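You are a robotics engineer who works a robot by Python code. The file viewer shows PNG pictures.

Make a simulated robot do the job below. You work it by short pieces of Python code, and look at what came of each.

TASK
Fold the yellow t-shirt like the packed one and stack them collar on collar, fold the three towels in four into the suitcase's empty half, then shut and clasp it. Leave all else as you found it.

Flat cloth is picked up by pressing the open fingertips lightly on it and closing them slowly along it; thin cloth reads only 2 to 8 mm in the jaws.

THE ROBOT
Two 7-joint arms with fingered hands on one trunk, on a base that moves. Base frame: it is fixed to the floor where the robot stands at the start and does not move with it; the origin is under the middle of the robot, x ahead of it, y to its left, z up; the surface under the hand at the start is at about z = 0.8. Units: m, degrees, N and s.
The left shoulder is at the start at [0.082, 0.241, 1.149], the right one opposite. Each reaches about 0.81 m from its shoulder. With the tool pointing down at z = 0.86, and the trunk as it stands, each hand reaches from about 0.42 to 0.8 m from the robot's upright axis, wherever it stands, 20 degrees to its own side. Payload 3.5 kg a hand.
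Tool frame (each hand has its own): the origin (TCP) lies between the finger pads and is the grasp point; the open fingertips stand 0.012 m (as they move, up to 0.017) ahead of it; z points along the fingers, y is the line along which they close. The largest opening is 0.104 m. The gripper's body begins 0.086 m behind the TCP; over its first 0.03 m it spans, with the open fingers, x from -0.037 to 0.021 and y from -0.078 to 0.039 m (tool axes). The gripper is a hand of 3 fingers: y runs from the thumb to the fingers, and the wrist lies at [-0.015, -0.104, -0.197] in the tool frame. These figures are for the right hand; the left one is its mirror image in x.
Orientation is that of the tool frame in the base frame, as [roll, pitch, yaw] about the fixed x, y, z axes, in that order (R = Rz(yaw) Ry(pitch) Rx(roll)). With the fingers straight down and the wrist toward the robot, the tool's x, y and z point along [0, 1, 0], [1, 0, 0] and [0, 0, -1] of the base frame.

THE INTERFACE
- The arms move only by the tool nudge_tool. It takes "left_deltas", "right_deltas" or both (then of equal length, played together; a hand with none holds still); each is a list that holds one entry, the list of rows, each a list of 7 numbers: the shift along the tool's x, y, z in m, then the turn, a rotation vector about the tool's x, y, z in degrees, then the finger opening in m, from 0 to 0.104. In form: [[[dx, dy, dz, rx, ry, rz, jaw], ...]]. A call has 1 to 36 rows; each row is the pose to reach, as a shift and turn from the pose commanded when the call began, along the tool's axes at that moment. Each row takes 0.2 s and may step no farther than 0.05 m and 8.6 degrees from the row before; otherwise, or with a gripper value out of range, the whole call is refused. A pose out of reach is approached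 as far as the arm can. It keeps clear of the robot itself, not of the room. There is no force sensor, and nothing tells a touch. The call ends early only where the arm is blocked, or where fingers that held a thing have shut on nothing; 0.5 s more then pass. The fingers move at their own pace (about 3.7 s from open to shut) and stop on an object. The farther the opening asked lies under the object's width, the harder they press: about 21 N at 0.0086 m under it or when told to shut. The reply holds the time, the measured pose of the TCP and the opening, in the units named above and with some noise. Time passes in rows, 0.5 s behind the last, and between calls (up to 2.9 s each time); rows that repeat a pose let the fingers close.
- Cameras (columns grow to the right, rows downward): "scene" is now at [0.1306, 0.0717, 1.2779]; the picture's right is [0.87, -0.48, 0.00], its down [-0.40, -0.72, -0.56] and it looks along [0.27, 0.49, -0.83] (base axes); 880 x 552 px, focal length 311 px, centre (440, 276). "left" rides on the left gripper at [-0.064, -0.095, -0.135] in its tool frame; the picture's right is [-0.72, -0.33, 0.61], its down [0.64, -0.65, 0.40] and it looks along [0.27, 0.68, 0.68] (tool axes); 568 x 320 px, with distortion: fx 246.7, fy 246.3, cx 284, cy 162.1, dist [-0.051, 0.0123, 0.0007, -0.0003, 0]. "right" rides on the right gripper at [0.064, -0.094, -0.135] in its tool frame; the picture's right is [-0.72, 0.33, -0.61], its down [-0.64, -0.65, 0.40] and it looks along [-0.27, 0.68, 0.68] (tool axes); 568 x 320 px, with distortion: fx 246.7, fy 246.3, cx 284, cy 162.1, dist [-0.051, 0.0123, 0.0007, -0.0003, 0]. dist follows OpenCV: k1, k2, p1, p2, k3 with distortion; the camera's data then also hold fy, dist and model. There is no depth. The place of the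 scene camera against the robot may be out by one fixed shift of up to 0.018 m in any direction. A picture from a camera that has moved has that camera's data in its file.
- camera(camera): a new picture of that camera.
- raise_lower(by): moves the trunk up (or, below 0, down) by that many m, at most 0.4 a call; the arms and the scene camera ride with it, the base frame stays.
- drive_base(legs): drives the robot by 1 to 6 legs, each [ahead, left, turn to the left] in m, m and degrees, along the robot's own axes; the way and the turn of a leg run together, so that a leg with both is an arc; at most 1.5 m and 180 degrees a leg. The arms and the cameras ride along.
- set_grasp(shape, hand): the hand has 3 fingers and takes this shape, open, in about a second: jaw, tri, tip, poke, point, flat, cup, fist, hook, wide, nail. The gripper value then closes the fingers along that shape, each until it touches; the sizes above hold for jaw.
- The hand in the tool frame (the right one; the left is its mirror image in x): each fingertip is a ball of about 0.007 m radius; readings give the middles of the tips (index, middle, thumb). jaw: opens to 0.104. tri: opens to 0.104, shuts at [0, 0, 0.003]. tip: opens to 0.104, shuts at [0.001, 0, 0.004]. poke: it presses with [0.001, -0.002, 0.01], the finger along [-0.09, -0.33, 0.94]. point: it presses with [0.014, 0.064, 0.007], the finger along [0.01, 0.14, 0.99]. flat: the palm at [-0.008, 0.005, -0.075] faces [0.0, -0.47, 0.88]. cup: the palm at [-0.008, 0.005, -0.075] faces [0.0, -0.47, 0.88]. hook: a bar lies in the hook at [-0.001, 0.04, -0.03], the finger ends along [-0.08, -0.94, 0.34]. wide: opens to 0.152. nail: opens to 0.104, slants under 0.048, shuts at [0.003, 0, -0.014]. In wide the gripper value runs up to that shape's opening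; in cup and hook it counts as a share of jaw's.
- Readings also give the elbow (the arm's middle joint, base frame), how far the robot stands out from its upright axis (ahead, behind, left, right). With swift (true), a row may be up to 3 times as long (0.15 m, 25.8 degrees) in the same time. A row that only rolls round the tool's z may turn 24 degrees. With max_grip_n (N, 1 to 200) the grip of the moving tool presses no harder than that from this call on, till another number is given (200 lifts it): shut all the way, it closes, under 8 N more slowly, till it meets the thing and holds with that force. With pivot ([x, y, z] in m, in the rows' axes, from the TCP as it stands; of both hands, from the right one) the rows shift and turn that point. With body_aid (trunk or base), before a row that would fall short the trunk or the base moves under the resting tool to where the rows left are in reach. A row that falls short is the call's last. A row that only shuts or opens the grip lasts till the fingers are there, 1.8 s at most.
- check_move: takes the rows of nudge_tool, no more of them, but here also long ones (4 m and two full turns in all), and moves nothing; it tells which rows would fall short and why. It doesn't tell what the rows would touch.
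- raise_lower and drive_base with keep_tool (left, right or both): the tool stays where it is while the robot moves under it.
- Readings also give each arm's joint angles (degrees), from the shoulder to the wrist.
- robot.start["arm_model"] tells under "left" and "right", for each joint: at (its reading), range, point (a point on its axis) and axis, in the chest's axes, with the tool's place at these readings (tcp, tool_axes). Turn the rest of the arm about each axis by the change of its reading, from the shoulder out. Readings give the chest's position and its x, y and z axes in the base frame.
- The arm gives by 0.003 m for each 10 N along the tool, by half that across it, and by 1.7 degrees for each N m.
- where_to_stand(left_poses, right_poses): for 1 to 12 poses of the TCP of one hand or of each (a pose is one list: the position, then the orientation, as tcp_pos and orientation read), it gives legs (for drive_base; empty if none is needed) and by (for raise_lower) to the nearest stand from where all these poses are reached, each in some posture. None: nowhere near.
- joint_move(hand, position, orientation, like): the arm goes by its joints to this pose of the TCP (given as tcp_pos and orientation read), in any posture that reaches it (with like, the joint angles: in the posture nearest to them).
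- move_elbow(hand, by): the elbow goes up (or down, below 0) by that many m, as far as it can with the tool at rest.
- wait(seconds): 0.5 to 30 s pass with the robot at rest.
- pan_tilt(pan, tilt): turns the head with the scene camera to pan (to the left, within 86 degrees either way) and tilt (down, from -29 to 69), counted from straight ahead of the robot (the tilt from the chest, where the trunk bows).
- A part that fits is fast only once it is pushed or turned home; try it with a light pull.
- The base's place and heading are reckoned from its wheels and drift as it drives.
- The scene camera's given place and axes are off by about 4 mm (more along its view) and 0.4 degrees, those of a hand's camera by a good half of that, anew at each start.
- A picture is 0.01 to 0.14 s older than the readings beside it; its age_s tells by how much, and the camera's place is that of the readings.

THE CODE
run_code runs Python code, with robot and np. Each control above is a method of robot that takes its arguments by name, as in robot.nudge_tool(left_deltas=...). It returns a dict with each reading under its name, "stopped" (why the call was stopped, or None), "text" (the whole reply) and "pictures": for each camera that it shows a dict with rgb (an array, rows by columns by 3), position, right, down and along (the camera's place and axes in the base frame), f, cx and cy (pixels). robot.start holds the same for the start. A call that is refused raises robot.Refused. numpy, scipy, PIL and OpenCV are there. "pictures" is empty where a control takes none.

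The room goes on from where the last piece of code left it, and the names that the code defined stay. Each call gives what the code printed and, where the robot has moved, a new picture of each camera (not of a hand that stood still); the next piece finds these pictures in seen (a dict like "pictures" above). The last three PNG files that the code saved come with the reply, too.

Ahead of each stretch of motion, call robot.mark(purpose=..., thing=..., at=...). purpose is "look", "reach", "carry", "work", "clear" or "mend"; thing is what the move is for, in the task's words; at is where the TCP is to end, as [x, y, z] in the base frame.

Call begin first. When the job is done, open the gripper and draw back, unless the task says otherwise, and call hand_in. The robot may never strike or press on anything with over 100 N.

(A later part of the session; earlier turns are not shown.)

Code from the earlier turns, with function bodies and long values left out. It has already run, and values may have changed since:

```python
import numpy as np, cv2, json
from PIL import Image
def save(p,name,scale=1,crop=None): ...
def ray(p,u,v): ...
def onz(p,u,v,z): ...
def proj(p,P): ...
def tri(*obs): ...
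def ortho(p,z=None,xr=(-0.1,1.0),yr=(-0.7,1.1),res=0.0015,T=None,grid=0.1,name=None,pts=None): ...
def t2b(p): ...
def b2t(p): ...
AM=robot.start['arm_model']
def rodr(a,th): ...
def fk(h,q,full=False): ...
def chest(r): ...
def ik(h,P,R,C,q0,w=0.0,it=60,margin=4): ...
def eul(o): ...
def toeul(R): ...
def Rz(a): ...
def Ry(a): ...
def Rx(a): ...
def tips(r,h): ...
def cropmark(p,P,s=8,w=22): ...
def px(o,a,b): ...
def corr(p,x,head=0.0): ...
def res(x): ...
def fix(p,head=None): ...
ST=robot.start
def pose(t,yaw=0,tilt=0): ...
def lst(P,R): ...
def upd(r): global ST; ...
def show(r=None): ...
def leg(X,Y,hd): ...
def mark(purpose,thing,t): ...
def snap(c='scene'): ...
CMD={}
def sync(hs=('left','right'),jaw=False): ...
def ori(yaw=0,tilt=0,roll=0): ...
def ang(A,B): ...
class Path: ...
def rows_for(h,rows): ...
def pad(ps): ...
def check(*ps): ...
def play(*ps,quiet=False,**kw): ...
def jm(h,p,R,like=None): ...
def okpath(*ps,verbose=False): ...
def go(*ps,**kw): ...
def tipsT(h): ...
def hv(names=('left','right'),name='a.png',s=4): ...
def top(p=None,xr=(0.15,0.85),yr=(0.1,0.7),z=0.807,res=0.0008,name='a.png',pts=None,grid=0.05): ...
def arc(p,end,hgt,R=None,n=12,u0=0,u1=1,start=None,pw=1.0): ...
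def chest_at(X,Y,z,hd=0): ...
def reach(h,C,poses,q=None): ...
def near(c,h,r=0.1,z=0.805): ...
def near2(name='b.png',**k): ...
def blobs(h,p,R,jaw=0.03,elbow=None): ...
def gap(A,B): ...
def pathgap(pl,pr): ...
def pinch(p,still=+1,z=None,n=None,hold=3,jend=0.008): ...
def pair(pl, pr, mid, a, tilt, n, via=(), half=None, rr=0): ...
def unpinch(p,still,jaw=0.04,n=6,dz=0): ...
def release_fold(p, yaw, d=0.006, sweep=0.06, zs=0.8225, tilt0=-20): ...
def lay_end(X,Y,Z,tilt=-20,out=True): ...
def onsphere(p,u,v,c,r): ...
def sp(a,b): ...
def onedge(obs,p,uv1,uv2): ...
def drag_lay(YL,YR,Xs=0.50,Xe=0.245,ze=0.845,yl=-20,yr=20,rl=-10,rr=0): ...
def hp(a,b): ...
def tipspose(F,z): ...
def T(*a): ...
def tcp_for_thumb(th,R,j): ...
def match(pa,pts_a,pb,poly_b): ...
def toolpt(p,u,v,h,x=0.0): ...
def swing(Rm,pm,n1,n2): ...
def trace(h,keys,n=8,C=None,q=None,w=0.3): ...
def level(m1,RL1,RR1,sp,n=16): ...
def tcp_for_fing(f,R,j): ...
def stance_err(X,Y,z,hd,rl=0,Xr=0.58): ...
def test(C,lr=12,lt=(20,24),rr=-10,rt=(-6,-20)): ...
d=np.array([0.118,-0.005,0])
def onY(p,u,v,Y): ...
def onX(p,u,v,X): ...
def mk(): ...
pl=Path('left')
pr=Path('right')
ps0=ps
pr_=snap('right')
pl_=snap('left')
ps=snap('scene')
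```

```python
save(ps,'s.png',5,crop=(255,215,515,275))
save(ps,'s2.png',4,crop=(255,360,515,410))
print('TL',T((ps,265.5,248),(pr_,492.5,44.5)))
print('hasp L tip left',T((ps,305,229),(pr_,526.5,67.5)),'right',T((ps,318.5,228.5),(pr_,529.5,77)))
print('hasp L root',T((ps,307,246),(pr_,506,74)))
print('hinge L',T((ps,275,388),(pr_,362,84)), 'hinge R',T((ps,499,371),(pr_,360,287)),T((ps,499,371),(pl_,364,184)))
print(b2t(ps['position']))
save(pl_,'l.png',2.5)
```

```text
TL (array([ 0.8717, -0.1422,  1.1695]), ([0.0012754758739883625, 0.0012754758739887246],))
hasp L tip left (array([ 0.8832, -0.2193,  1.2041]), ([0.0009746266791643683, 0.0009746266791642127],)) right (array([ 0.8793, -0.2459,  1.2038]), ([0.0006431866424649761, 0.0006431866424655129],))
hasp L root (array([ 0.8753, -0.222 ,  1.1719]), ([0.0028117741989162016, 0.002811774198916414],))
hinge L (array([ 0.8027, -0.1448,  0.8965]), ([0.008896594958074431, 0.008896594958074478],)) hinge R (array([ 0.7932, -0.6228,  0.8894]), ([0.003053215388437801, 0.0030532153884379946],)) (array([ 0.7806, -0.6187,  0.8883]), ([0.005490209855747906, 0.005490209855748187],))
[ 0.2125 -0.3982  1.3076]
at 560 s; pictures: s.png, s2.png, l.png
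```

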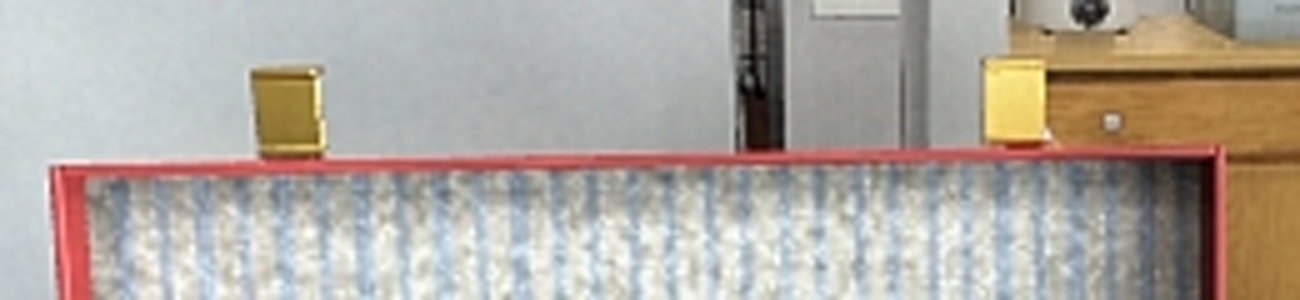

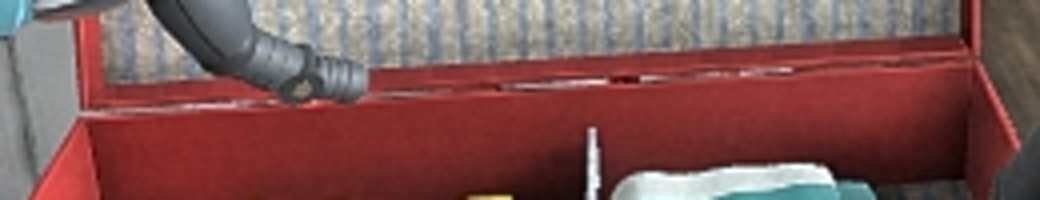

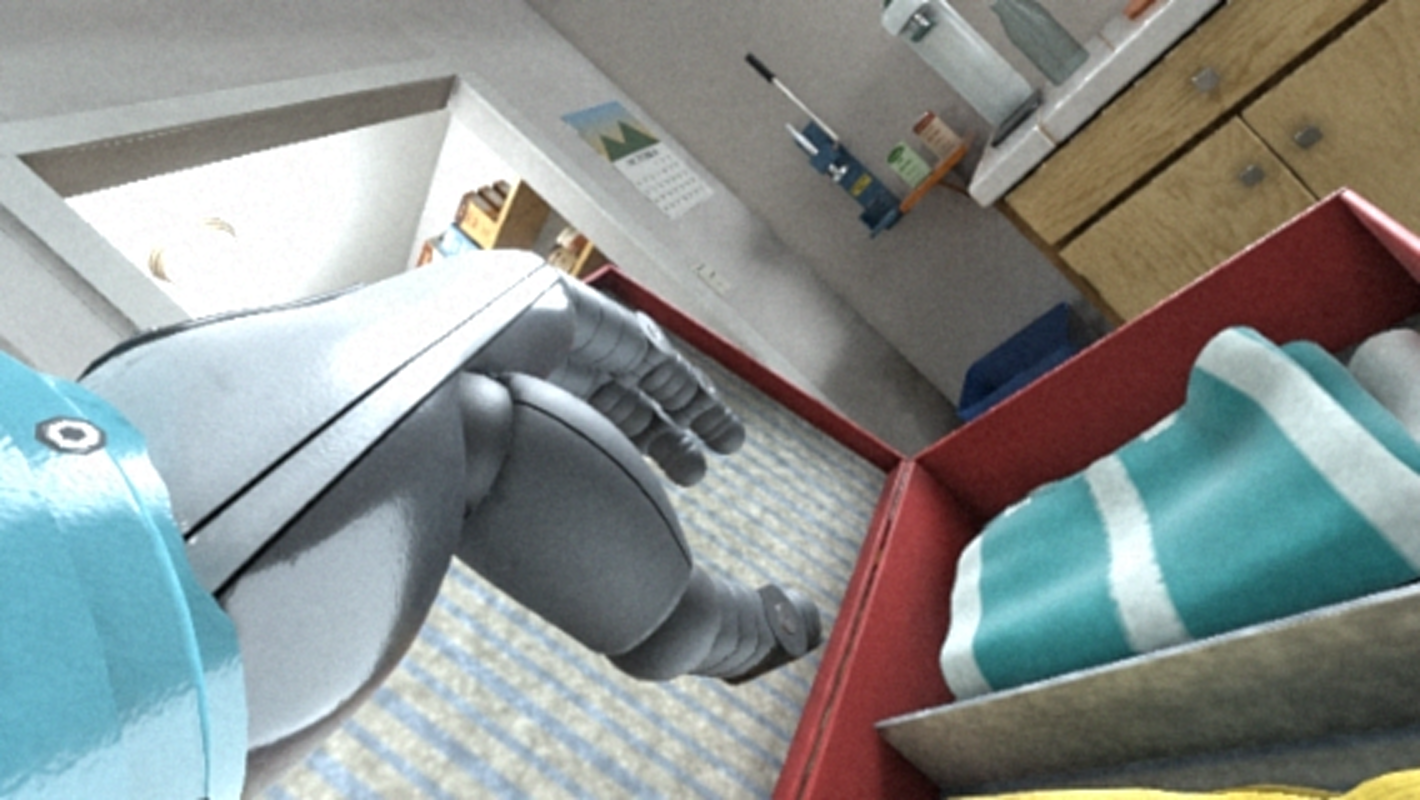

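```python
print('TR',T((ps,500,244.5),(pl_,243,106.5)))
# side view of left hand in tool y-z plane
def toolview(p,h,x=0.0,yr=(-0.13,0.09),zr=(-0.2,0.04),res=0.00025,name='t.png'):
    P=np.array(ST[h+'_tcp_pos']);R=eul(ST[h+'_orientation'])
    zs=np.arange(zr[0],zr[1],res);ys=np.arange(yr[1],yr[0],-res)
    Z,Y=np.meshgrid(zs,ys);W=P+np.stack([np.full_like(Z,x),Y,Z],-1)@R.T
    uv=proj(p,W).astype(np.float32);im=cv2.remap(p['rgb'],uv[...,0],uv[...,1],cv2.INTER_CUBIC)
    for v in np.arange(-0.2,0.11,0.02):
        c=int((v-zr[0])/res);cv2.line(im,(c,0),(c,im.shape[0]),(255,255,0),1);cv2.putText(im,'%.2f'%v,(c+2,12),0,0.4,(255,0,255),1)
        c=int((yr[1]-v)/res);cv2.line(im,(0,c),(im.shape[1],c),(255,255,0),1);cv2.putText(im,'%.2f'%v,(2,c-2),0,0.4,(255,0,255),1)
    Image.fromarray(im).save(name)
toolview(ps0,'left',name='t.png');toolview(ps,'right',name='t2.png')
```

```text
TR (array([ 0.8435, -0.6241,  1.1671]), ([0.0010278674774788863, 0.00102786747747832],))
at 560 s; pictures: t.png, t2.png
```

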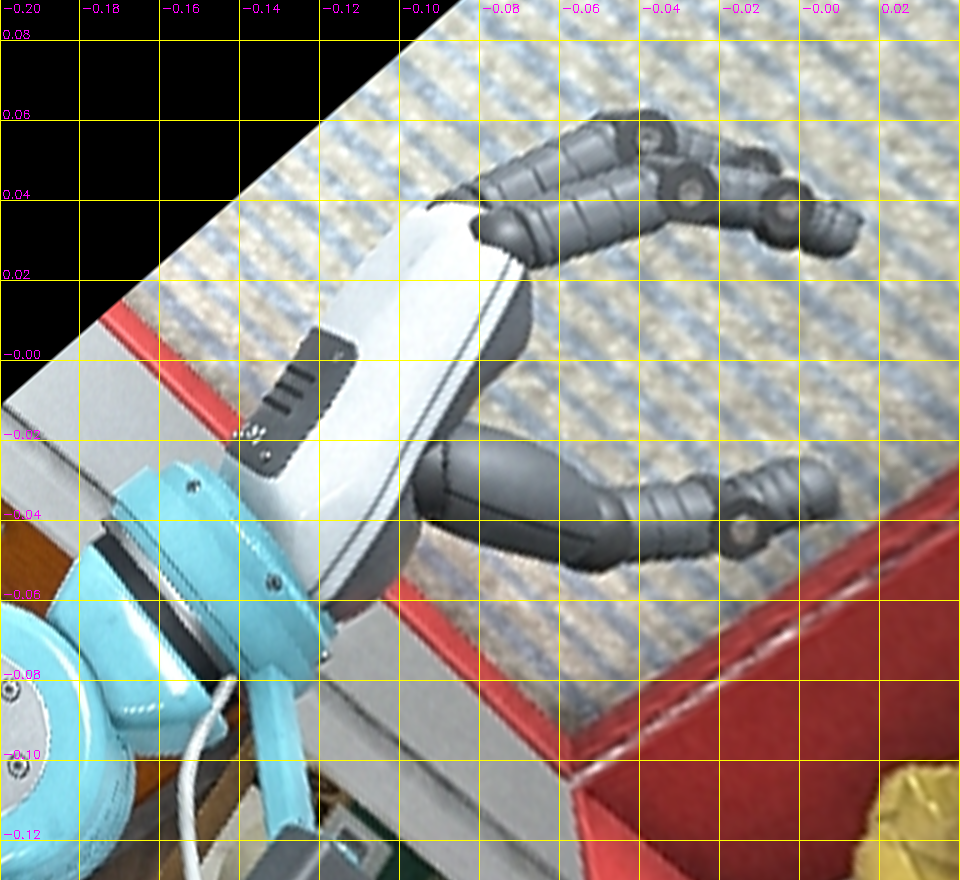

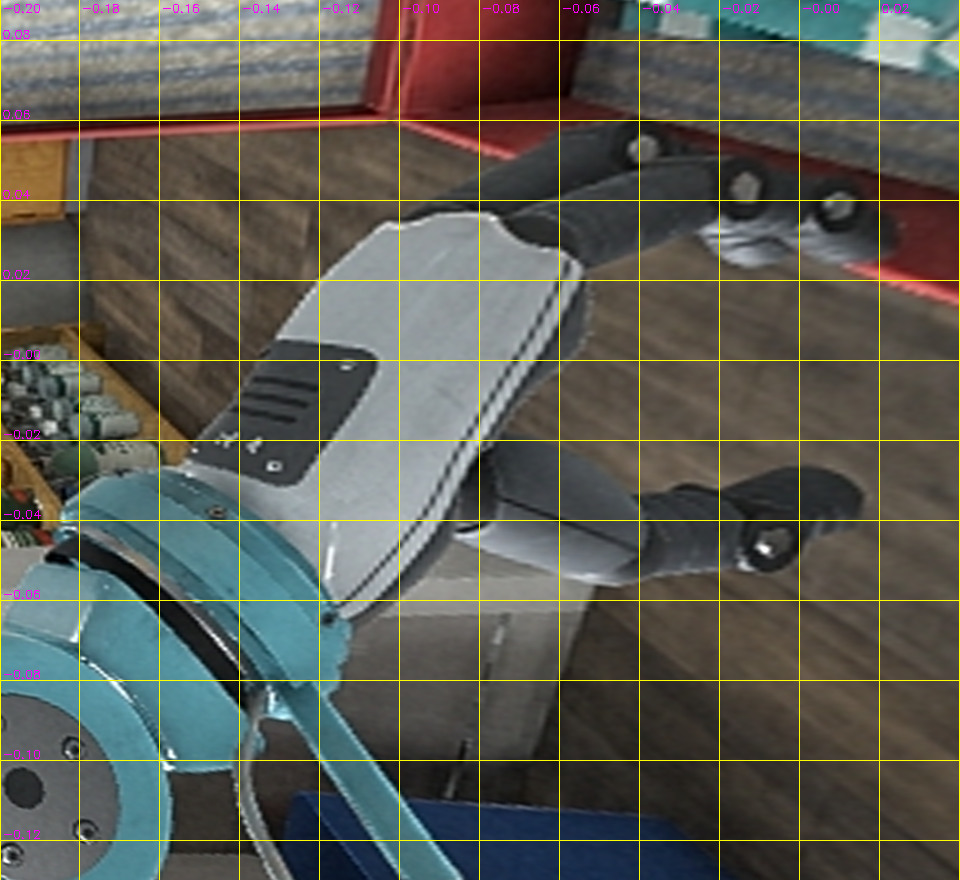

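```python
print('lining TL',T((ps,272.4,251),(pr_,489.7,53.8)))
save(pl_,'l.png',10,crop=(225,95,305,155))
save(pr_,'r.png',6,crop=(330,260,470,320))
C=chest(ST)
for Y in (-0.30,-0.34,-0.38):
    reach('left',C,[([0.86,Y,1.165],ori(-3,50,0)),([0.86,Y,1.125],ori(-3,38,0)),([0.78,Y,1.16],ori(-3,38,0)),([0.62,Y,1.09],ori(-3,45,0)),([0.52,Y,0.92],ori(-3,57,0)),([0.48,Y,0.92],ori(-3,57,0))])
    print()
```

```text
lining TL (array([ 0.8876, -0.1488,  1.1601]), ([0.0020246140551543716, 0.0020246140551543443],))
left [ 0.86  -0.3    1.165] [ 88.  23. -36.  67.   1. -54.  40.] err 0.000 elbow [ 0.45 -0.13  1.06]
left [ 0.86  -0.3    1.125] [ 92.  23. -41.  61.  12. -59.  37.] err 0.000 elbow [ 0.46 -0.13  1.08]
left [ 0.78 -0.3   1.16] [ 94.  33. -47.  86.  19. -77.  45.] err 0.000 elbow [ 0.45 -0.09  1.09]
left [ 0.62 -0.3   1.09] [ 84.  47. -58. 133.   8. -99.  69.] err 0.000 elbow [ 0.42 -0.01  1.05]
left [ 0.52 -0.3   0.92] [ 12.  29. -41. 140. -60. -71.  63.] err 0.000 elbow [ 0.21 -0.03  0.84]
left [ 0.48 -0.3   0.92] [ -1.  19. -38. 140. -73. -60.  61.] err 0.016 elbow [ 0.14 -0.06  0.82]

left [ 0.86  -0.34   1.165] [ 91.  18. -39.  63.  -2. -54.  44.] err 0.000 elbow [ 0.46 -0.16  1.07]
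left [ 0.86  -0.34   1.125] [ 95.  18. -44.  56.  10. -59.  40.] err 0.000 elbow [ 0.46 -0.16  1.09]
left [ 0.78 -0.34  1.16] [ 96.  27. -50.  82.  16. -78.  48.] err 0.000 elbow [ 0.46 -0.12  1.1 ]
left [ 0.62 -0.34  1.09] [  82.   37.  -57.  128.    2. -102.   65.] err 0.000 elbow [ 0.44 -0.06  1.03]
left [ 0.52 -0.34  0.92] [ 14.  20. -43. 135. -64. -69.  58.] err 0.000 elbow [ 0.21 -0.08  0.82]
left [ 0.48 -0.34  0.92] [  4.  14. -43. 139. -72. -64.  55.] err 0.000 elbow [ 0.15 -0.09  0.81]

left [ 0.86  -0.38   1.165] [ 94.  13. -43.  56.  -5. -53.  48.] err 0.000 elbow [ 0.45 -0.19  1.09]
left [ 0.86  -0.38   1.125] [ 99.  12. -49.  48.   9. -57.  45.] err 0.000 elbow [ 0.45 -0.19  1.11]
left [ 0.78 -0.38  1.16] [ 99.  22. -55.  76.  15. -77.  51.] err 0.000 elbow [ 0.46 -0.15  1.11]
left [ 0.62 -0.38  1.09] [  80.   27.  -56.  123.   -4. -104.   61.] err 0.000 elbow [ 0.44 -0.11  1.02]
left [ 0.52 -0.38  0.92] [ 18.  12. -47. 129. -67. -70.  56.] err 0.000 elbow [ 0.21 -0.12  0.81]
left [ 0.48 -0.38  0.92] [ 10.   9. -49. 133. -75. -67.  54.] err 0.000 elbow [ 0.17 -0.13  0.81]
at 560 s; pictures: l.png, r.png
```

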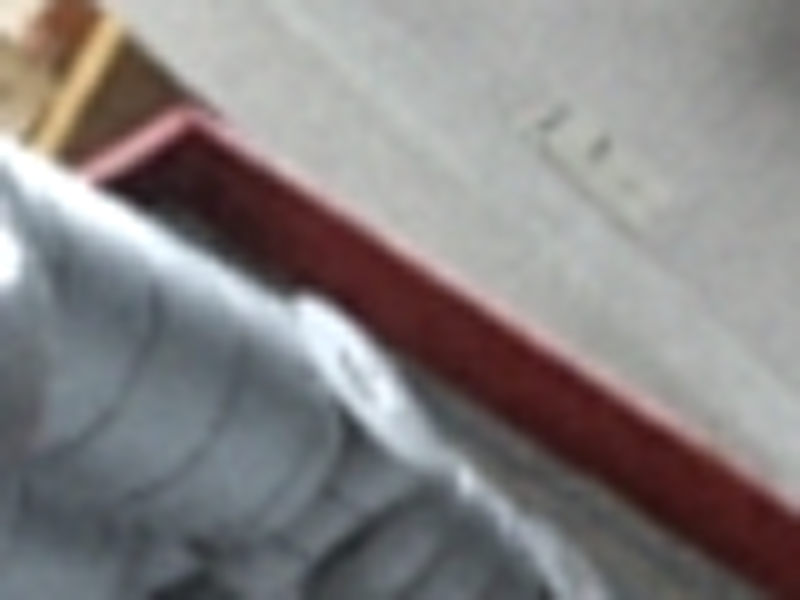

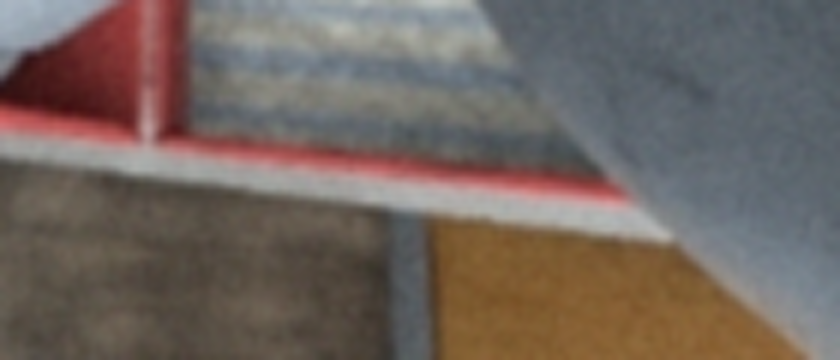

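```python
print(AM['left']['range'])
for z in (1.114,1.2,1.26):
  C=chest_at(-0.009,-0.35,z,-16.7)
  for yaw,roll in ((-3,0),(-25,0),(-3,-20)):
    print('---',z,yaw,roll)
    reach('left',C,[([0.86,-0.34,1.165],ori(yaw,50,roll)),([0.86,-0.34,1.125],ori(yaw,38,roll)),([0.70,-0.34,1.14],ori(yaw,30,roll)),([0.58,-0.34,1.05],ori(yaw,35,roll)),([0.53,-0.34,0.92],ori(yaw,42,roll)),([0.50,-0.34,0.915],ori(yaw,42,roll))])
```

```text
[[-66.0, 170.0], [-23.0, 147.0], [-147.0, 147.0], [2.0, 144.0], [-164.0, 164.0], [-115.0, 115.0], [-172.0, 172.0]]
--- 1.114 -3 0
left [ 0.86  -0.34   1.165] [ 91.  18. -39.  61.  -3. -53.  44.] err 0.000 elbow [ 0.45 -0.16  1.08]
left [ 0.86  -0.34   1.125] [ 95.  17. -45.  54.  10. -58.  40.] err 0.000 elbow [ 0.45 -0.17  1.1 ]
left [ 0.7  -0.34  1.14] [107.  36. -68.  98.  34. -89.  63.] err 0.000 elbow [ 0.44 -0.07  1.14]
left [ 0.58 -0.34  1.05] [ 113.   43.  -93.  132.   28. -101.   96.] err 0.000 elbow [ 0.43 -0.04  1.16]
left [ 0.53 -0.34  0.92] [ 23.  16. -38. 138. -42. -83.  43.] err 0.000 elbow [ 0.24 -0.11  0.82]
left [ 0.5   -0.34   0.915] [ 12.   6. -36. 140. -50. -76.  36.] err 0.005 elbow [ 0.18 -0.14  0.81]
--- 1.114 -25 0
left [ 0.86  -0.34   1.165] [ 92.  27. -41.  59.  38. -35.  15.] err 0.000 elbow [ 0.45 -0.11  1.08]
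left [ 0.86  -0.34   1.125] [ 96.  25. -45.  51.  46. -43.   9.] err 0.000 elbow [ 0.45 -0.13  1.1 ]
left [ 0.7  -0.34  1.14] [ 99.  44. -56.  98.  47. -70.  41.] err 0.000 elbow [ 0.43 -0.03  1.11]
left [ 0.58 -0.34  1.05] [ 88.  57. -64. 135.  28. -76.  68.] err 0.000 elbow [0.4  0.03 1.08]
left [ 0.53 -0.34  0.92] [ 45.  53. -58. 140. -17. -69.  73.] err 0.010 elbow [0.33 0.03 0.95]
left [ 0.5   -0.34   0.915] [ 25.  42. -43. 140. -22. -64.  59.] err 0.031 elbow [0.28 0.01 0.88]
--- 1.114 -3 -20
left [ 0.86  -0.34   1.165] [ 87.  24. -34.  63.  21. -38.  36.] err 0.000 elbow [ 0.45 -0.12  1.06]
left [ 0.86  -0.34   1.125] [ 91.  24. -39.  57.  31. -45.  34.] err 0.000 elbow [ 0.45 -0.13  1.08]
left [ 0.7  -0.34  1.14] [ 93.  43. -51. 102.  39. -74.  63.] err 0.000 elbow [ 0.43 -0.03  1.09]
left [ 0.58 -0.34  1.05] [ 82.  54. -61. 137.  20. -83.  87.] err 0.000 elbow [0.4  0.02 1.06]
left [ 0.53 -0.34  0.92] [ 34.  46. -50. 140. -25. -73.  83.] err 0.008 elbow [0.31 0.02 0.91]
left [ 0.5   -0.34   0.915] [ 16.  32. -37. 140. -32. -64.  68.] err 0.026 elbow [ 0.23 -0.02  0.85]
--- 1.2 -3 0
left [ 0.86  -0.34   1.165] [ 78.  13. -35.  54. -15. -42.  49.] err 0.000 elbow [ 0.42 -0.17  1.12]
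left [ 0.86  -0.34   1.125] [ 84.  14. -43.  45.   2. -46.  45.] err 0.000 elbow [ 0.43 -0.17  1.15]
left [ 0.7  -0.34  1.14] [ 79.  31. -51.  98.  15. -86.  55.] err 0.000 elbow [ 0.42 -0.09  1.13]
left [ 0.58 -0.34  1.05] [ 50.  28. -46. 127. -12. -97.  56.] err 0.000 elbow [ 0.35 -0.08  1.01]
left [ 0.53 -0.34  0.92] [ 13.  19. -39. 123. -48. -69.  59.] err 0.000 elbow [ 0.2  -0.08  0.91]
left [ 0.5   -0.34   0.915] [  5.  14. -37. 126. -53. -66.  56.] err 0.000 elbow [ 0.15 -0.09  0.9 ]
--- 1.2 -25 0
left [ 0.86  -0.34   1.165] [ 81.  23. -39.  51.  37. -23.  10.] err 0.000 elbow [ 0.42 -0.12  1.13]
left [ 0.86  -0.34   1.125] [ 86.  21. -46.  42.  48. -31.   4.] err 0.000 elbow [ 0.43 -0.14  1.16]
left [ 0.7  -0.34  1.14] [ 78.  41. -50.  98.  36. -64.  39.] err 0.000 elbow [ 0.4  -0.03  1.13]
left [ 0.58 -0.34  1.05] [ 57.  51. -52. 130.  11. -69.  61.] err 0.000 elbow [0.35 0.02 1.07]
left [ 0.53 -0.34  0.92] [ 24.  46. -50. 127. -30. -54.  73.] err 0.000 elbow [0.26 0.03 0.98]
left [ 0.5   -0.34   0.915] [ 14.  42. -45. 131. -34. -54.  68.] err 0.000 elbow [0.23 0.03 0.96]
--- 1.2 -3 -20
left [ 0.86  -0.34   1.165] [ 75.  19. -29.  55.  16. -27.  32.] err 0.000 elbow [ 0.42 -0.14  1.11]
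left [ 0.86  -0.34   1.125] [ 80.  20. -37.  48.  28. -33.  32.] err 0.000 elbow [ 0.42 -0.14  1.13]
left [ 0.7  -0.34  1.14] [ 69.  37. -40. 101.  26. -69.  57.] err 0.000 elbow [ 0.4  -0.05  1.1 ]
left [ 0.58 -0.34  1.05] [ 44.  43. -41. 131.   2. -74.  72.] err 0.000 elbow [ 0.33 -0.    1.02]
left [ 0.53 -0.34  0.92] [ 12.  35. -38. 126. -37. -53.  80.] err 0.000 elbow [0.21 0.   0.94]
left [ 0.5   -0.34   0.915] [  4.  31. -35. 129. -40. -50.  76.] err 0.000 elbow [ 0.17 -0.01  0.93]
--- 1.26 -3 0
left [ 0.86  -0.34   1.165] [ 73.   8. -29.  42. -28. -32.  56.] err 0.000 elbow [ 0.4  -0.19  1.17]
left [ 0.86  -0.34   1.125] [ 80.   8. -40.  30.  -7. -34.  50.] err 0.000 elbow [ 0.4 -0.2  1.2]
left [ 0.7  -0.34  1.14] [ 63.  24. -41.  94.   3. -80.  49.] err 0.000 elbow [ 0.38 -0.11  1.13]
left [ 0.58 -0.34  1.05] [ 30.  18. -35. 120. -24. -82.  47.] err 0.000 elbow [ 0.28 -0.1   1.01]
left [ 0.53 -0.34  0.92] [  9.  17. -39. 110. -54. -60.  69.] err 0.000 elbow [ 0.17 -0.08  0.97]
left [ 0.5   -0.34   0.915] [  4.  16. -39. 113. -58. -61.  70.] err 0.000 elbow [ 0.15 -0.08  0.96]
--- 1.26 -25 0
left [ 0.86  -0.34   1.165] [ 77.  19. -42.  38.  50. -12.  -3.] err 0.000 elbow [ 0.41 -0.14  1.19]
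left [ 0.86  -0.34   1.125] [ 84.  13. -44.  21.  66. -20. -20.] err 0.000 elbow [ 0.41 -0.17  1.22]
left [ 0.7  -0.34  1.14] [ 67.  39. -48.  94.  30. -57.  38.] err 0.000 elbow [ 0.38 -0.04  1.16]
left [ 0.58 -0.34  1.05] [ 41.  45. -47. 122.   2. -60.  57.] err 0.000 elbow [0.31 0.01 1.08]
left [ 0.53 -0.34  0.92] [ 12.  36. -42. 114. -38. -41.  73.] err 0.000 elbow [0.21 0.01 1.01]
left [ 0.5   -0.34   0.915] [  6.  34. -40. 117. -42. -41.  71.] err 0.000 elbow [0.18 0.01 1.  ]
--- 1.26 -3 -20
left [ 0.86  -0.34   1.165] [ 71.  14. -24.  42.  16. -15.  25.] err 0.000 elbow [ 0.4  -0.16  1.16]
left [ 0.86  -0.34   1.125] [ 77.  15. -37.  32.  32. -20.  24.] err 0.000 elbow [ 0.41 -0.16  1.19]
left [ 0.7  -0.34  1.14] [ 56.  31. -33.  97.  18. -63.  52.] err 0.000 elbow [ 0.37 -0.06  1.11]
left [ 0.58 -0.34  1.05] [ 27.  34. -32. 123.  -6. -62.  64.] err 0.000 elbow [ 0.27 -0.02  1.03]
left [ 0.53 -0.34  0.92] [  3.  24. -30. 112. -45. -36.  80.] err 0.000 elbow [ 0.16 -0.03  0.98]
left [ 0.5   -0.34   0.915] [ -3.  23. -29. 116. -49. -37.  81.] err 0.000 elbow [ 0.13 -0.03  0.97]
at 560 s; pictures: none, as the robot has not moved
```

```python
LH=np.array([0.796,0.885]);LL=0.291;LD=0.026
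def hand2d(j):
    fi=np.array([[0.004,j/2+0.007],[-0.012,j/2+0.017],[-0.035,0.048+(j-0.048)*0.3],[-0.08,0.032]])
    th=np.array([[0.002,-j/2-0.0075],[-0.015,-j/2-0.016],[-0.047,-0.043-(j-0.048)*0.3],[-0.09,-0.026]])
    f=lambda P:np.vstack([np.linspace(P[i],P[i+1],14) for i in range(len(P)-1)])
    return f(fi),f(th)
def boxd(P,lo,hi): 
    q=np.maximum(np.maximum(lo-P,P-hi),0);return np.linalg.norm(q,axis=1)
def uvn(th): a=np.radians(th);return np.array([-np.cos(a),np.sin(a)]),np.array([np.sin(a),np.cos(a)])
def world2(tcp,t,P): a=np.radians(t);return tcp+P[:,:1]*np.array([np.sin(a),-np.cos(a)])+P[:,1:]*np.array([np.cos(a),np.sin(a)])
def lidclear(W,th):
    u,n=uvn(th);Q=np.stack([LL-(W-LH)@u,(W-LH)@n],1)
    return min(boxd(Q,np.array([0,0.019]),np.array([LL,LD])).min(),boxd(Q,np.array([0,0]),np.array([0.005,LD])).min())-0.0075,Q[0]
def tcp2(th,a,b): u,n=uvn(th);return LH+(LL-a)*u+b*n
prof=np.array([#theta,t,a,b,jaw
[102.5,36,0.040,0.024,0.05],[90,33,0.036,0.014,0.045],[75,33,0.032,0.013,0.042],[55,35,0.026,0.015,0.04],[30,42,0.026,0.020,0.044],[10,48,0.036,0.022,0.056],[5,50,0.038,0.022,0.06]])
for th,t,a,b,j in prof:
    c=tcp2(th,a,b);F,Th=[world2(c,t,P) for P in hand2d(j)]
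    cf,qf=lidclear(F,th);ct,qt=lidclear(Th,th)
    print(th,'tcp',c.round(3),'finger clr %.3f tip'%cf,qf.round(3),'thumb clr %.3f tip'%ct,qt.round(3),'thumb tip world',Th[0].round(3))
```

```text
102.5 tcp [0.874 1.125] finger clr 0.006 tip [0.019 0.048] thumb clr 0.008 tip [0.066 0.004] thumb tip world [0.849 1.104]
90.0 tcp [0.81 1.14] finger clr 0.006 tip [0.023 0.041] thumb clr 0.022 tip [ 0.054 -0.01 ] thumb tip world [0.786 1.122]
75.0 tcp [0.742 1.139] finger clr 0.007 tip [0.027 0.041] thumb clr 0.025 tip [ 0.043 -0.013] thumb tip world [0.719 1.121]
55.0 tcp [0.656 1.111] finger clr 0.008 tip [0.03  0.042] thumb clr 0.014 tip [ 0.028 -0.013] thumb tip world [0.635 1.093]
30.0 tcp [0.577 1.035] finger clr 0.013 tip [0.039 0.046] thumb clr 0.003 tip [ 0.019 -0.009] thumb tip world [0.556 1.014]
10.0 tcp [0.549 0.951] finger clr 0.016 tip [0.058 0.05 ] thumb clr -0.001 tip [ 0.019 -0.009] thumb tip world [0.526 0.923]
5.0 tcp [0.546 0.929] finger clr 0.017 tip [0.062 0.05 ] thumb clr -0.001 tip [ 0.018 -0.01 ] thumb tip world [0.523 0.899]
at 560 s; pictures: none, as the robot has not moved
```

```python
mark('reach','suitcase lid',[0.874,-0.355,1.125])
r=upd(robot.raise_lower(by=0.12));sync();CMD['left']=CMD['left'][:2]+(0.05,);CMD['right']=CMD['right'][:2]+(0.05,)
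r=upd(robot.pan_tilt(pan=12,tilt=40));show()
pl=Path('left').to([0.862,-0.355,1.176],ori(-3,48,-10),0.062,n=13,via=[[0.77,-0.345,1.178]])
print([ (b2t(t2b(x[0])+x[1]@np.array([0,x[2]/2+0.007,0.004]))).round(3).tolist() for x in pl.rows])
print(okpath(pl,verbose=True))
```

```text
left t [ 0.6605 -0.3299  1.1388] o [140.0, -4.5, 46.9] w 0.0478 q [55.5, 37.0, -19.3, 84.9, 88.7, -56.0, -39.4]
right t [ 0.4606 -0.5693  1.1389] o [-174.7, 9.9, 178.9] w 0.049 q [86.9, 26.4, -54.3, 92.3, 85.0, -88.7, -23.4]
t= 563.7 base [-0.0092 -0.3498] 6.4 chest [ 0.0301 -0.3616  1.2329] pitch 6.1 [-0.327, 0.427] [0.67, 0.24, 0.49, 0.43]
[[0.681, -0.358, 1.162], [0.695, -0.361, 1.171], [0.711, -0.362, 1.179], [0.729, -0.362, 1.187], [0.749, -0.362, 1.195], [0.771, -0.362, 1.2], [0.792, -0.362, 1.203], [0.813, -0.361, 1.203], [0.833, -0.36, 1.203], [0.852, -0.359, 1.203], [0.867, -0.358, 1.203], [0.88, -0.358, 1.202], [0.89, -0.357, 1.202]]
13 rows: every row is in reach
True
at 564 s; pictures: scene, right, left
```

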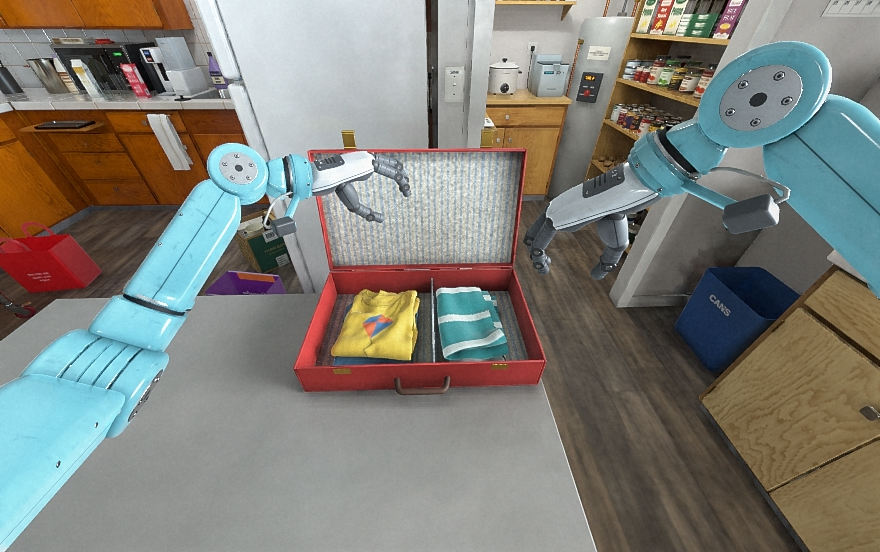

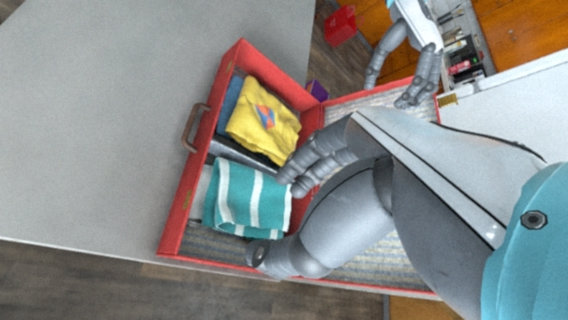

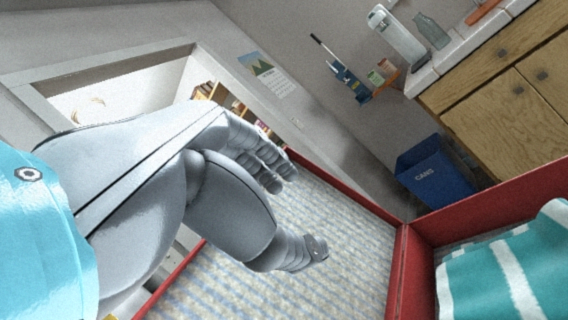

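```python
ps1=snap('scene');pl1=snap('left')
print(T((ps,265.5,248),(ps1,307.5,150.5)),T((ps,500,244.5),(ps1,526.5,149.5)))
save(ps1,'packed.png',3.5,crop=(280,120,560,410))
r=go(pl)
ps2=snap('scene');save(ps2,'s.png',4,crop=(300,70,560,230));save(snap('left'),'l.png',2)
```

```text
(array([ 0.8588, -0.1461,  1.1708]), ([0.0004475839768123581, 0.00044758397681223303],)) (array([ 0.8286, -0.6171,  1.1714]), ([0.0010099770370329483, 0.0010099770370329572],))
["left joints allow a turn about the tool's z of: [20.0, -40.0]"]
left at [ 0.8617 -0.3543  1.1782] lag [-0.3078  0.7206  2.2   ] rot 0.2 w 0.0597 q [74.4, 4.8, -11.3, 45.7, -9.0, -29.4, 27.3] 
   tips [[0.8898, -0.3623, 1.2044], [0.8921, -0.3455, 1.2029], [0.8381, -0.3528, 1.1479]]
at 567 s; pictures: scene, left, packed.png, s.png, l.png
```

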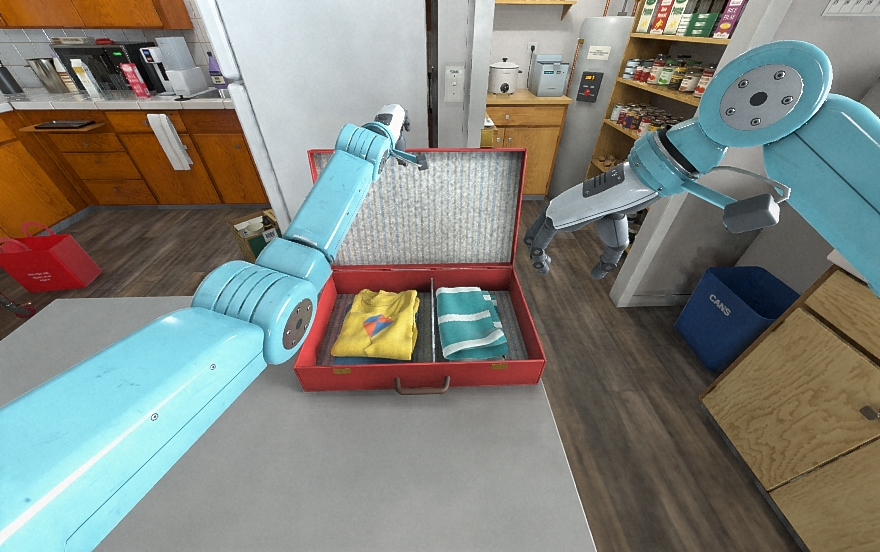

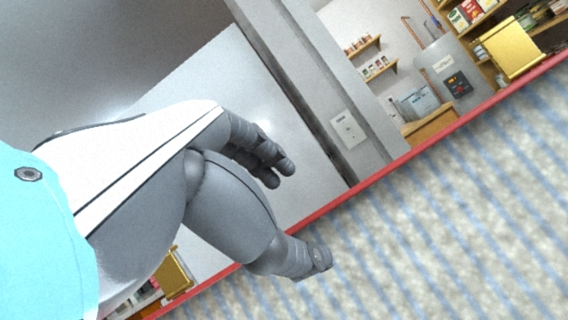

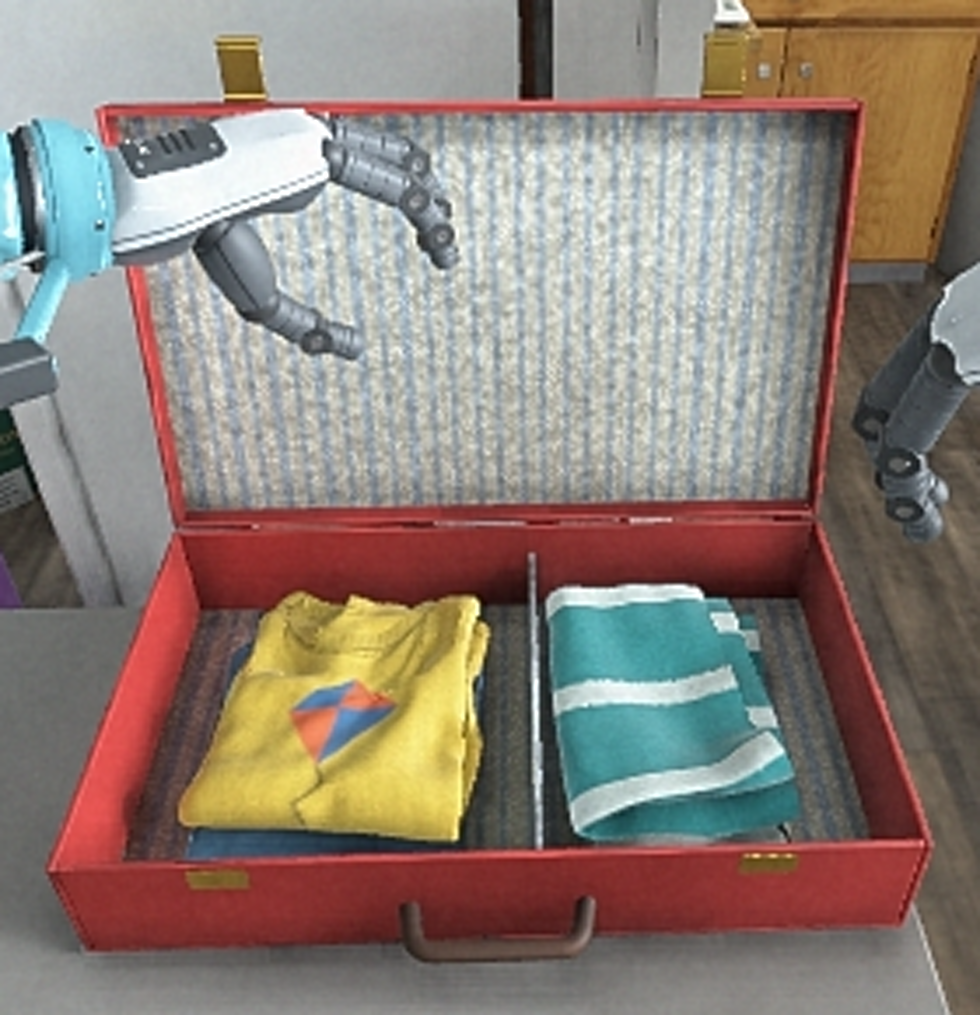

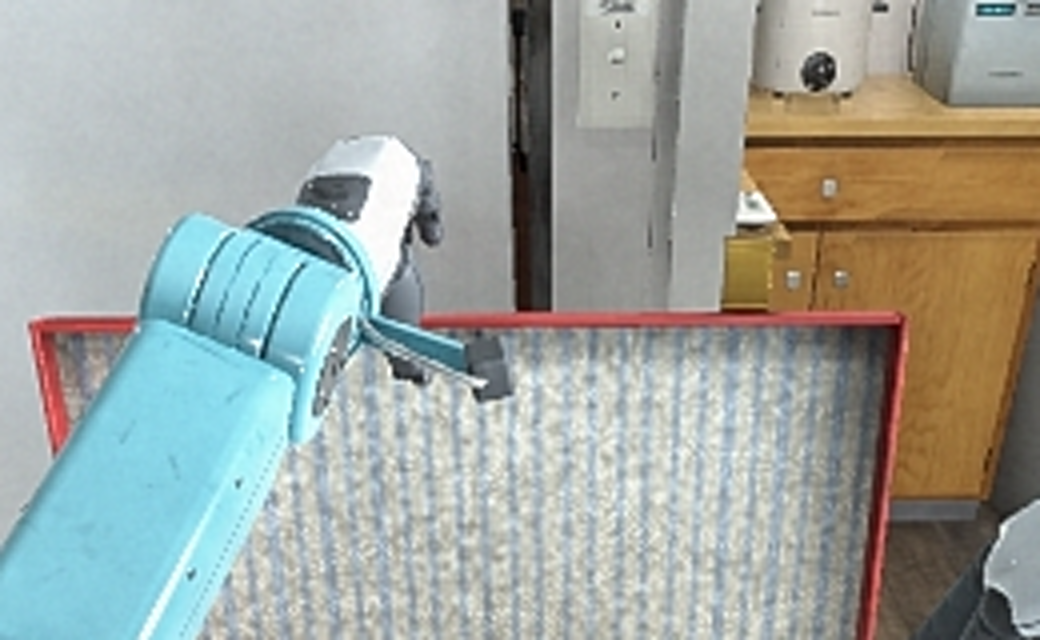

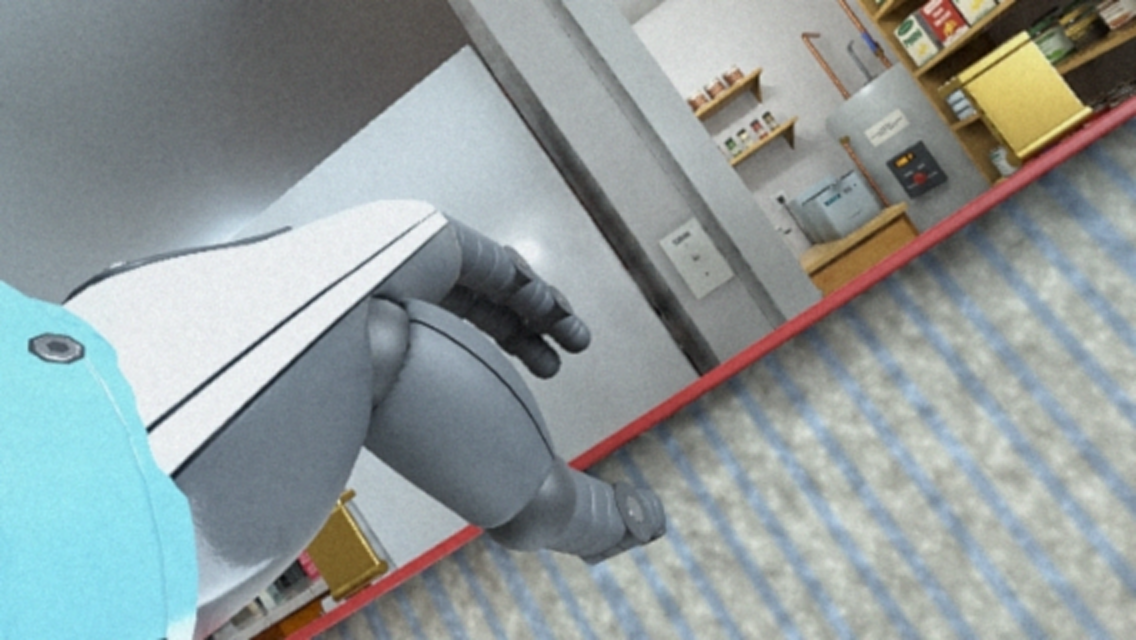

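```python
pl2=snap('left');pr1=snap('right')
print('R hasp tip L',T((pl2,477.5,38.5),(ps1,481,129.5)),'tip R',T((pl2,514,16),(ps1,493.5,129.5)))
print('R hasp root L',T((pl2,510,80),(ps1,481,147.3)),'root R',T((pl2,545.5,56.5),(ps1,492.3,147.3)))
print('L hasp tip R',T((pl2,171,249),(pr_,529.5,77)),'root R',T((pl2,194,285),(pr_,509,84)))
for u,v in ((350,192),(450,127),(250,260)):
    print([onX(pl2,u,v,X) for X in (0.85,0.86)])
save(pl2,'l.png',8,crop=(460,5,560,95));save(pl2,'l2.png',8,crop=(140,235,210,310))
```

```text
R hasp tip L (array([ 0.8588, -0.5193,  1.2053]), ([0.0006383606087040267, 0.0006383606087040046],)) tip R (array([ 0.8594, -0.5468,  1.2043]), ([0.0009355558442351867, 0.0009355558442351374],))
R hasp root L (array([ 0.8596, -0.5223,  1.1694]), ([0.0007532616991145683, 0.0007532616991144671],)) root R (array([ 0.8577, -0.5473,  1.1696]), ([0.0008909767724007043, 0.0008909767724010549],))
L hasp tip R (array([ 0.8796, -0.246 ,  1.2031]), ([0.000668757248928049, 0.0006687572489283059],)) root R (array([ 0.8545, -0.2635,  1.1722]), ([0.0007101424085097438, 0.0007101424085097321],))
[array([ 0.85  , -0.3933,  1.169 ]), array([ 0.86  , -0.3938,  1.1668])]
[array([ 0.85  , -0.4677,  1.1684]), array([ 0.86  , -0.4729,  1.1662])]
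[array([ 0.85  , -0.3122,  1.1669]), array([ 0.86  , -0.3078,  1.1646])]
at 567 s; pictures: l.png, l2.png
```

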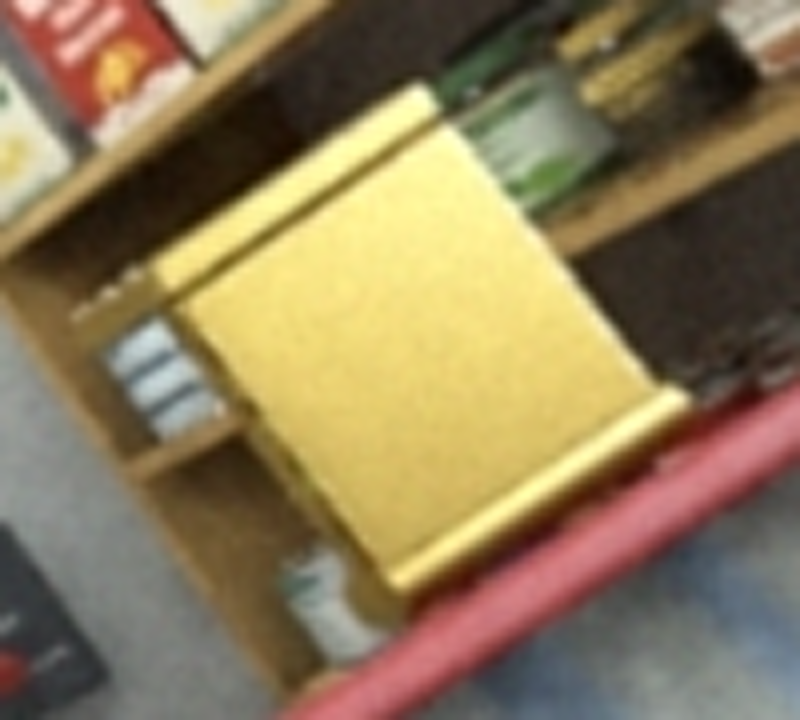

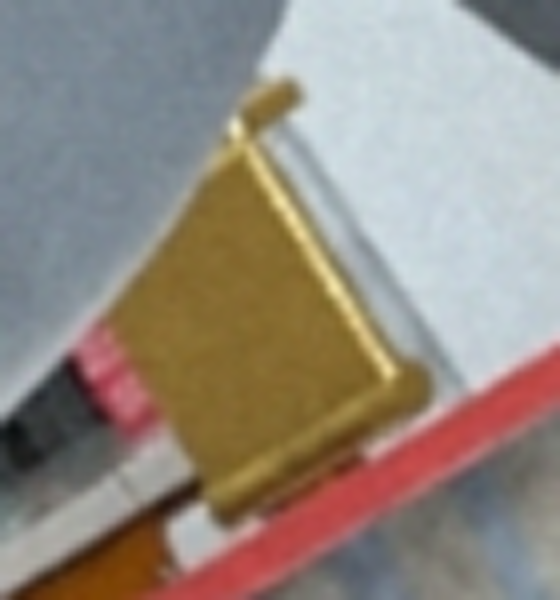

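```python
def lidpose(th):
    v=[np.interp(th,prof[::-1,0],prof[::-1,i]) for i in range(1,5)]
    c=tcp2(th,v[1],v[2]);Y=-0.355+(0.86-c[0])*0.052
    return np.array([c[0],Y,c[1]]),ori(-3,v[0],-10),v[3],v[0]
pl=Path('left')
p,R,j,t=lidpose(102.5)
pl.to(p,R,j,n=5,via=[[0.873,-0.355,1.158]])
for x,tt in zip(pl.rows,np.linspace(48,36,6)[1:]):
    F,Th=[world2(x[0][[0,2]],tt,P) for P in hand2d(x[2])];print(x[0].round(3),round(lidclear(F,102.5)[0],3),round(lidclear(Th,102.5)[0],3))
for th in (101.5,99.5,97,94,90,86,81,76,71,66,62,60):
    p,R,j,t=lidpose(th);pl.add(p,R,0.05 if th>95 else (0.045 if th>75 else 0.04))
print(okpath(pl,verbose=True))
```

```text
[ 0.868 -0.355  1.169] 0.023 0.018
[ 0.873 -0.355  1.159] 0.013 0.012
[ 0.873 -0.355  1.146] 0.008 0.01
[ 0.874 -0.355  1.133] 0.008 0.008
[ 0.874 -0.356  1.125] 0.006 0.008
17 rows: every row is in reach
True
at 567 s; pictures: scene
```

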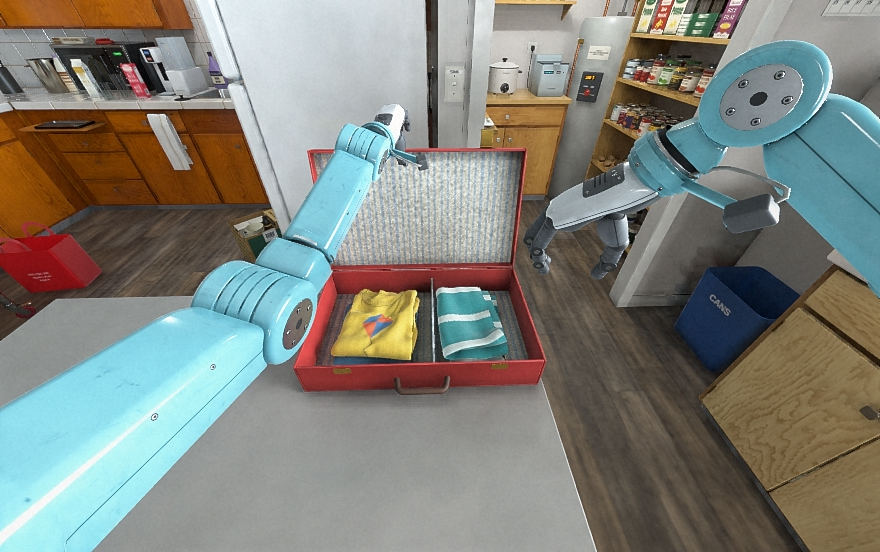

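```python
mark('work','suitcase lid',pl.last[0])
r=go(pl)
print(b2t(r['left_elbow']) if 'left_elbow' in r else [k for k in r])
ps3=snap('scene');save(ps3,'s.png',3,crop=(260,100,600,410));pl3=snap('left');save(pl3,'l.png',2)
```

```text
["left joints allow a turn about the tool's z of: [210.0, -170.0]"]
left at [ 0.6755 -0.3456  1.1217] lag [-1.3491 -0.1445  1.2523] rot 0.5 w 0.0413 q [47.9, 15.0, -20.7, 106.2, -3.1, -74.6, 36.7] 
   tips [[0.6986, -0.3537, 1.1347], [0.7015, -0.3366, 1.1323], [0.6548, -0.3445, 1.1033]]
[ 0.3445 -0.1328  1.03  ]
at 570 s; pictures: scene, left, s.png, l.png
```

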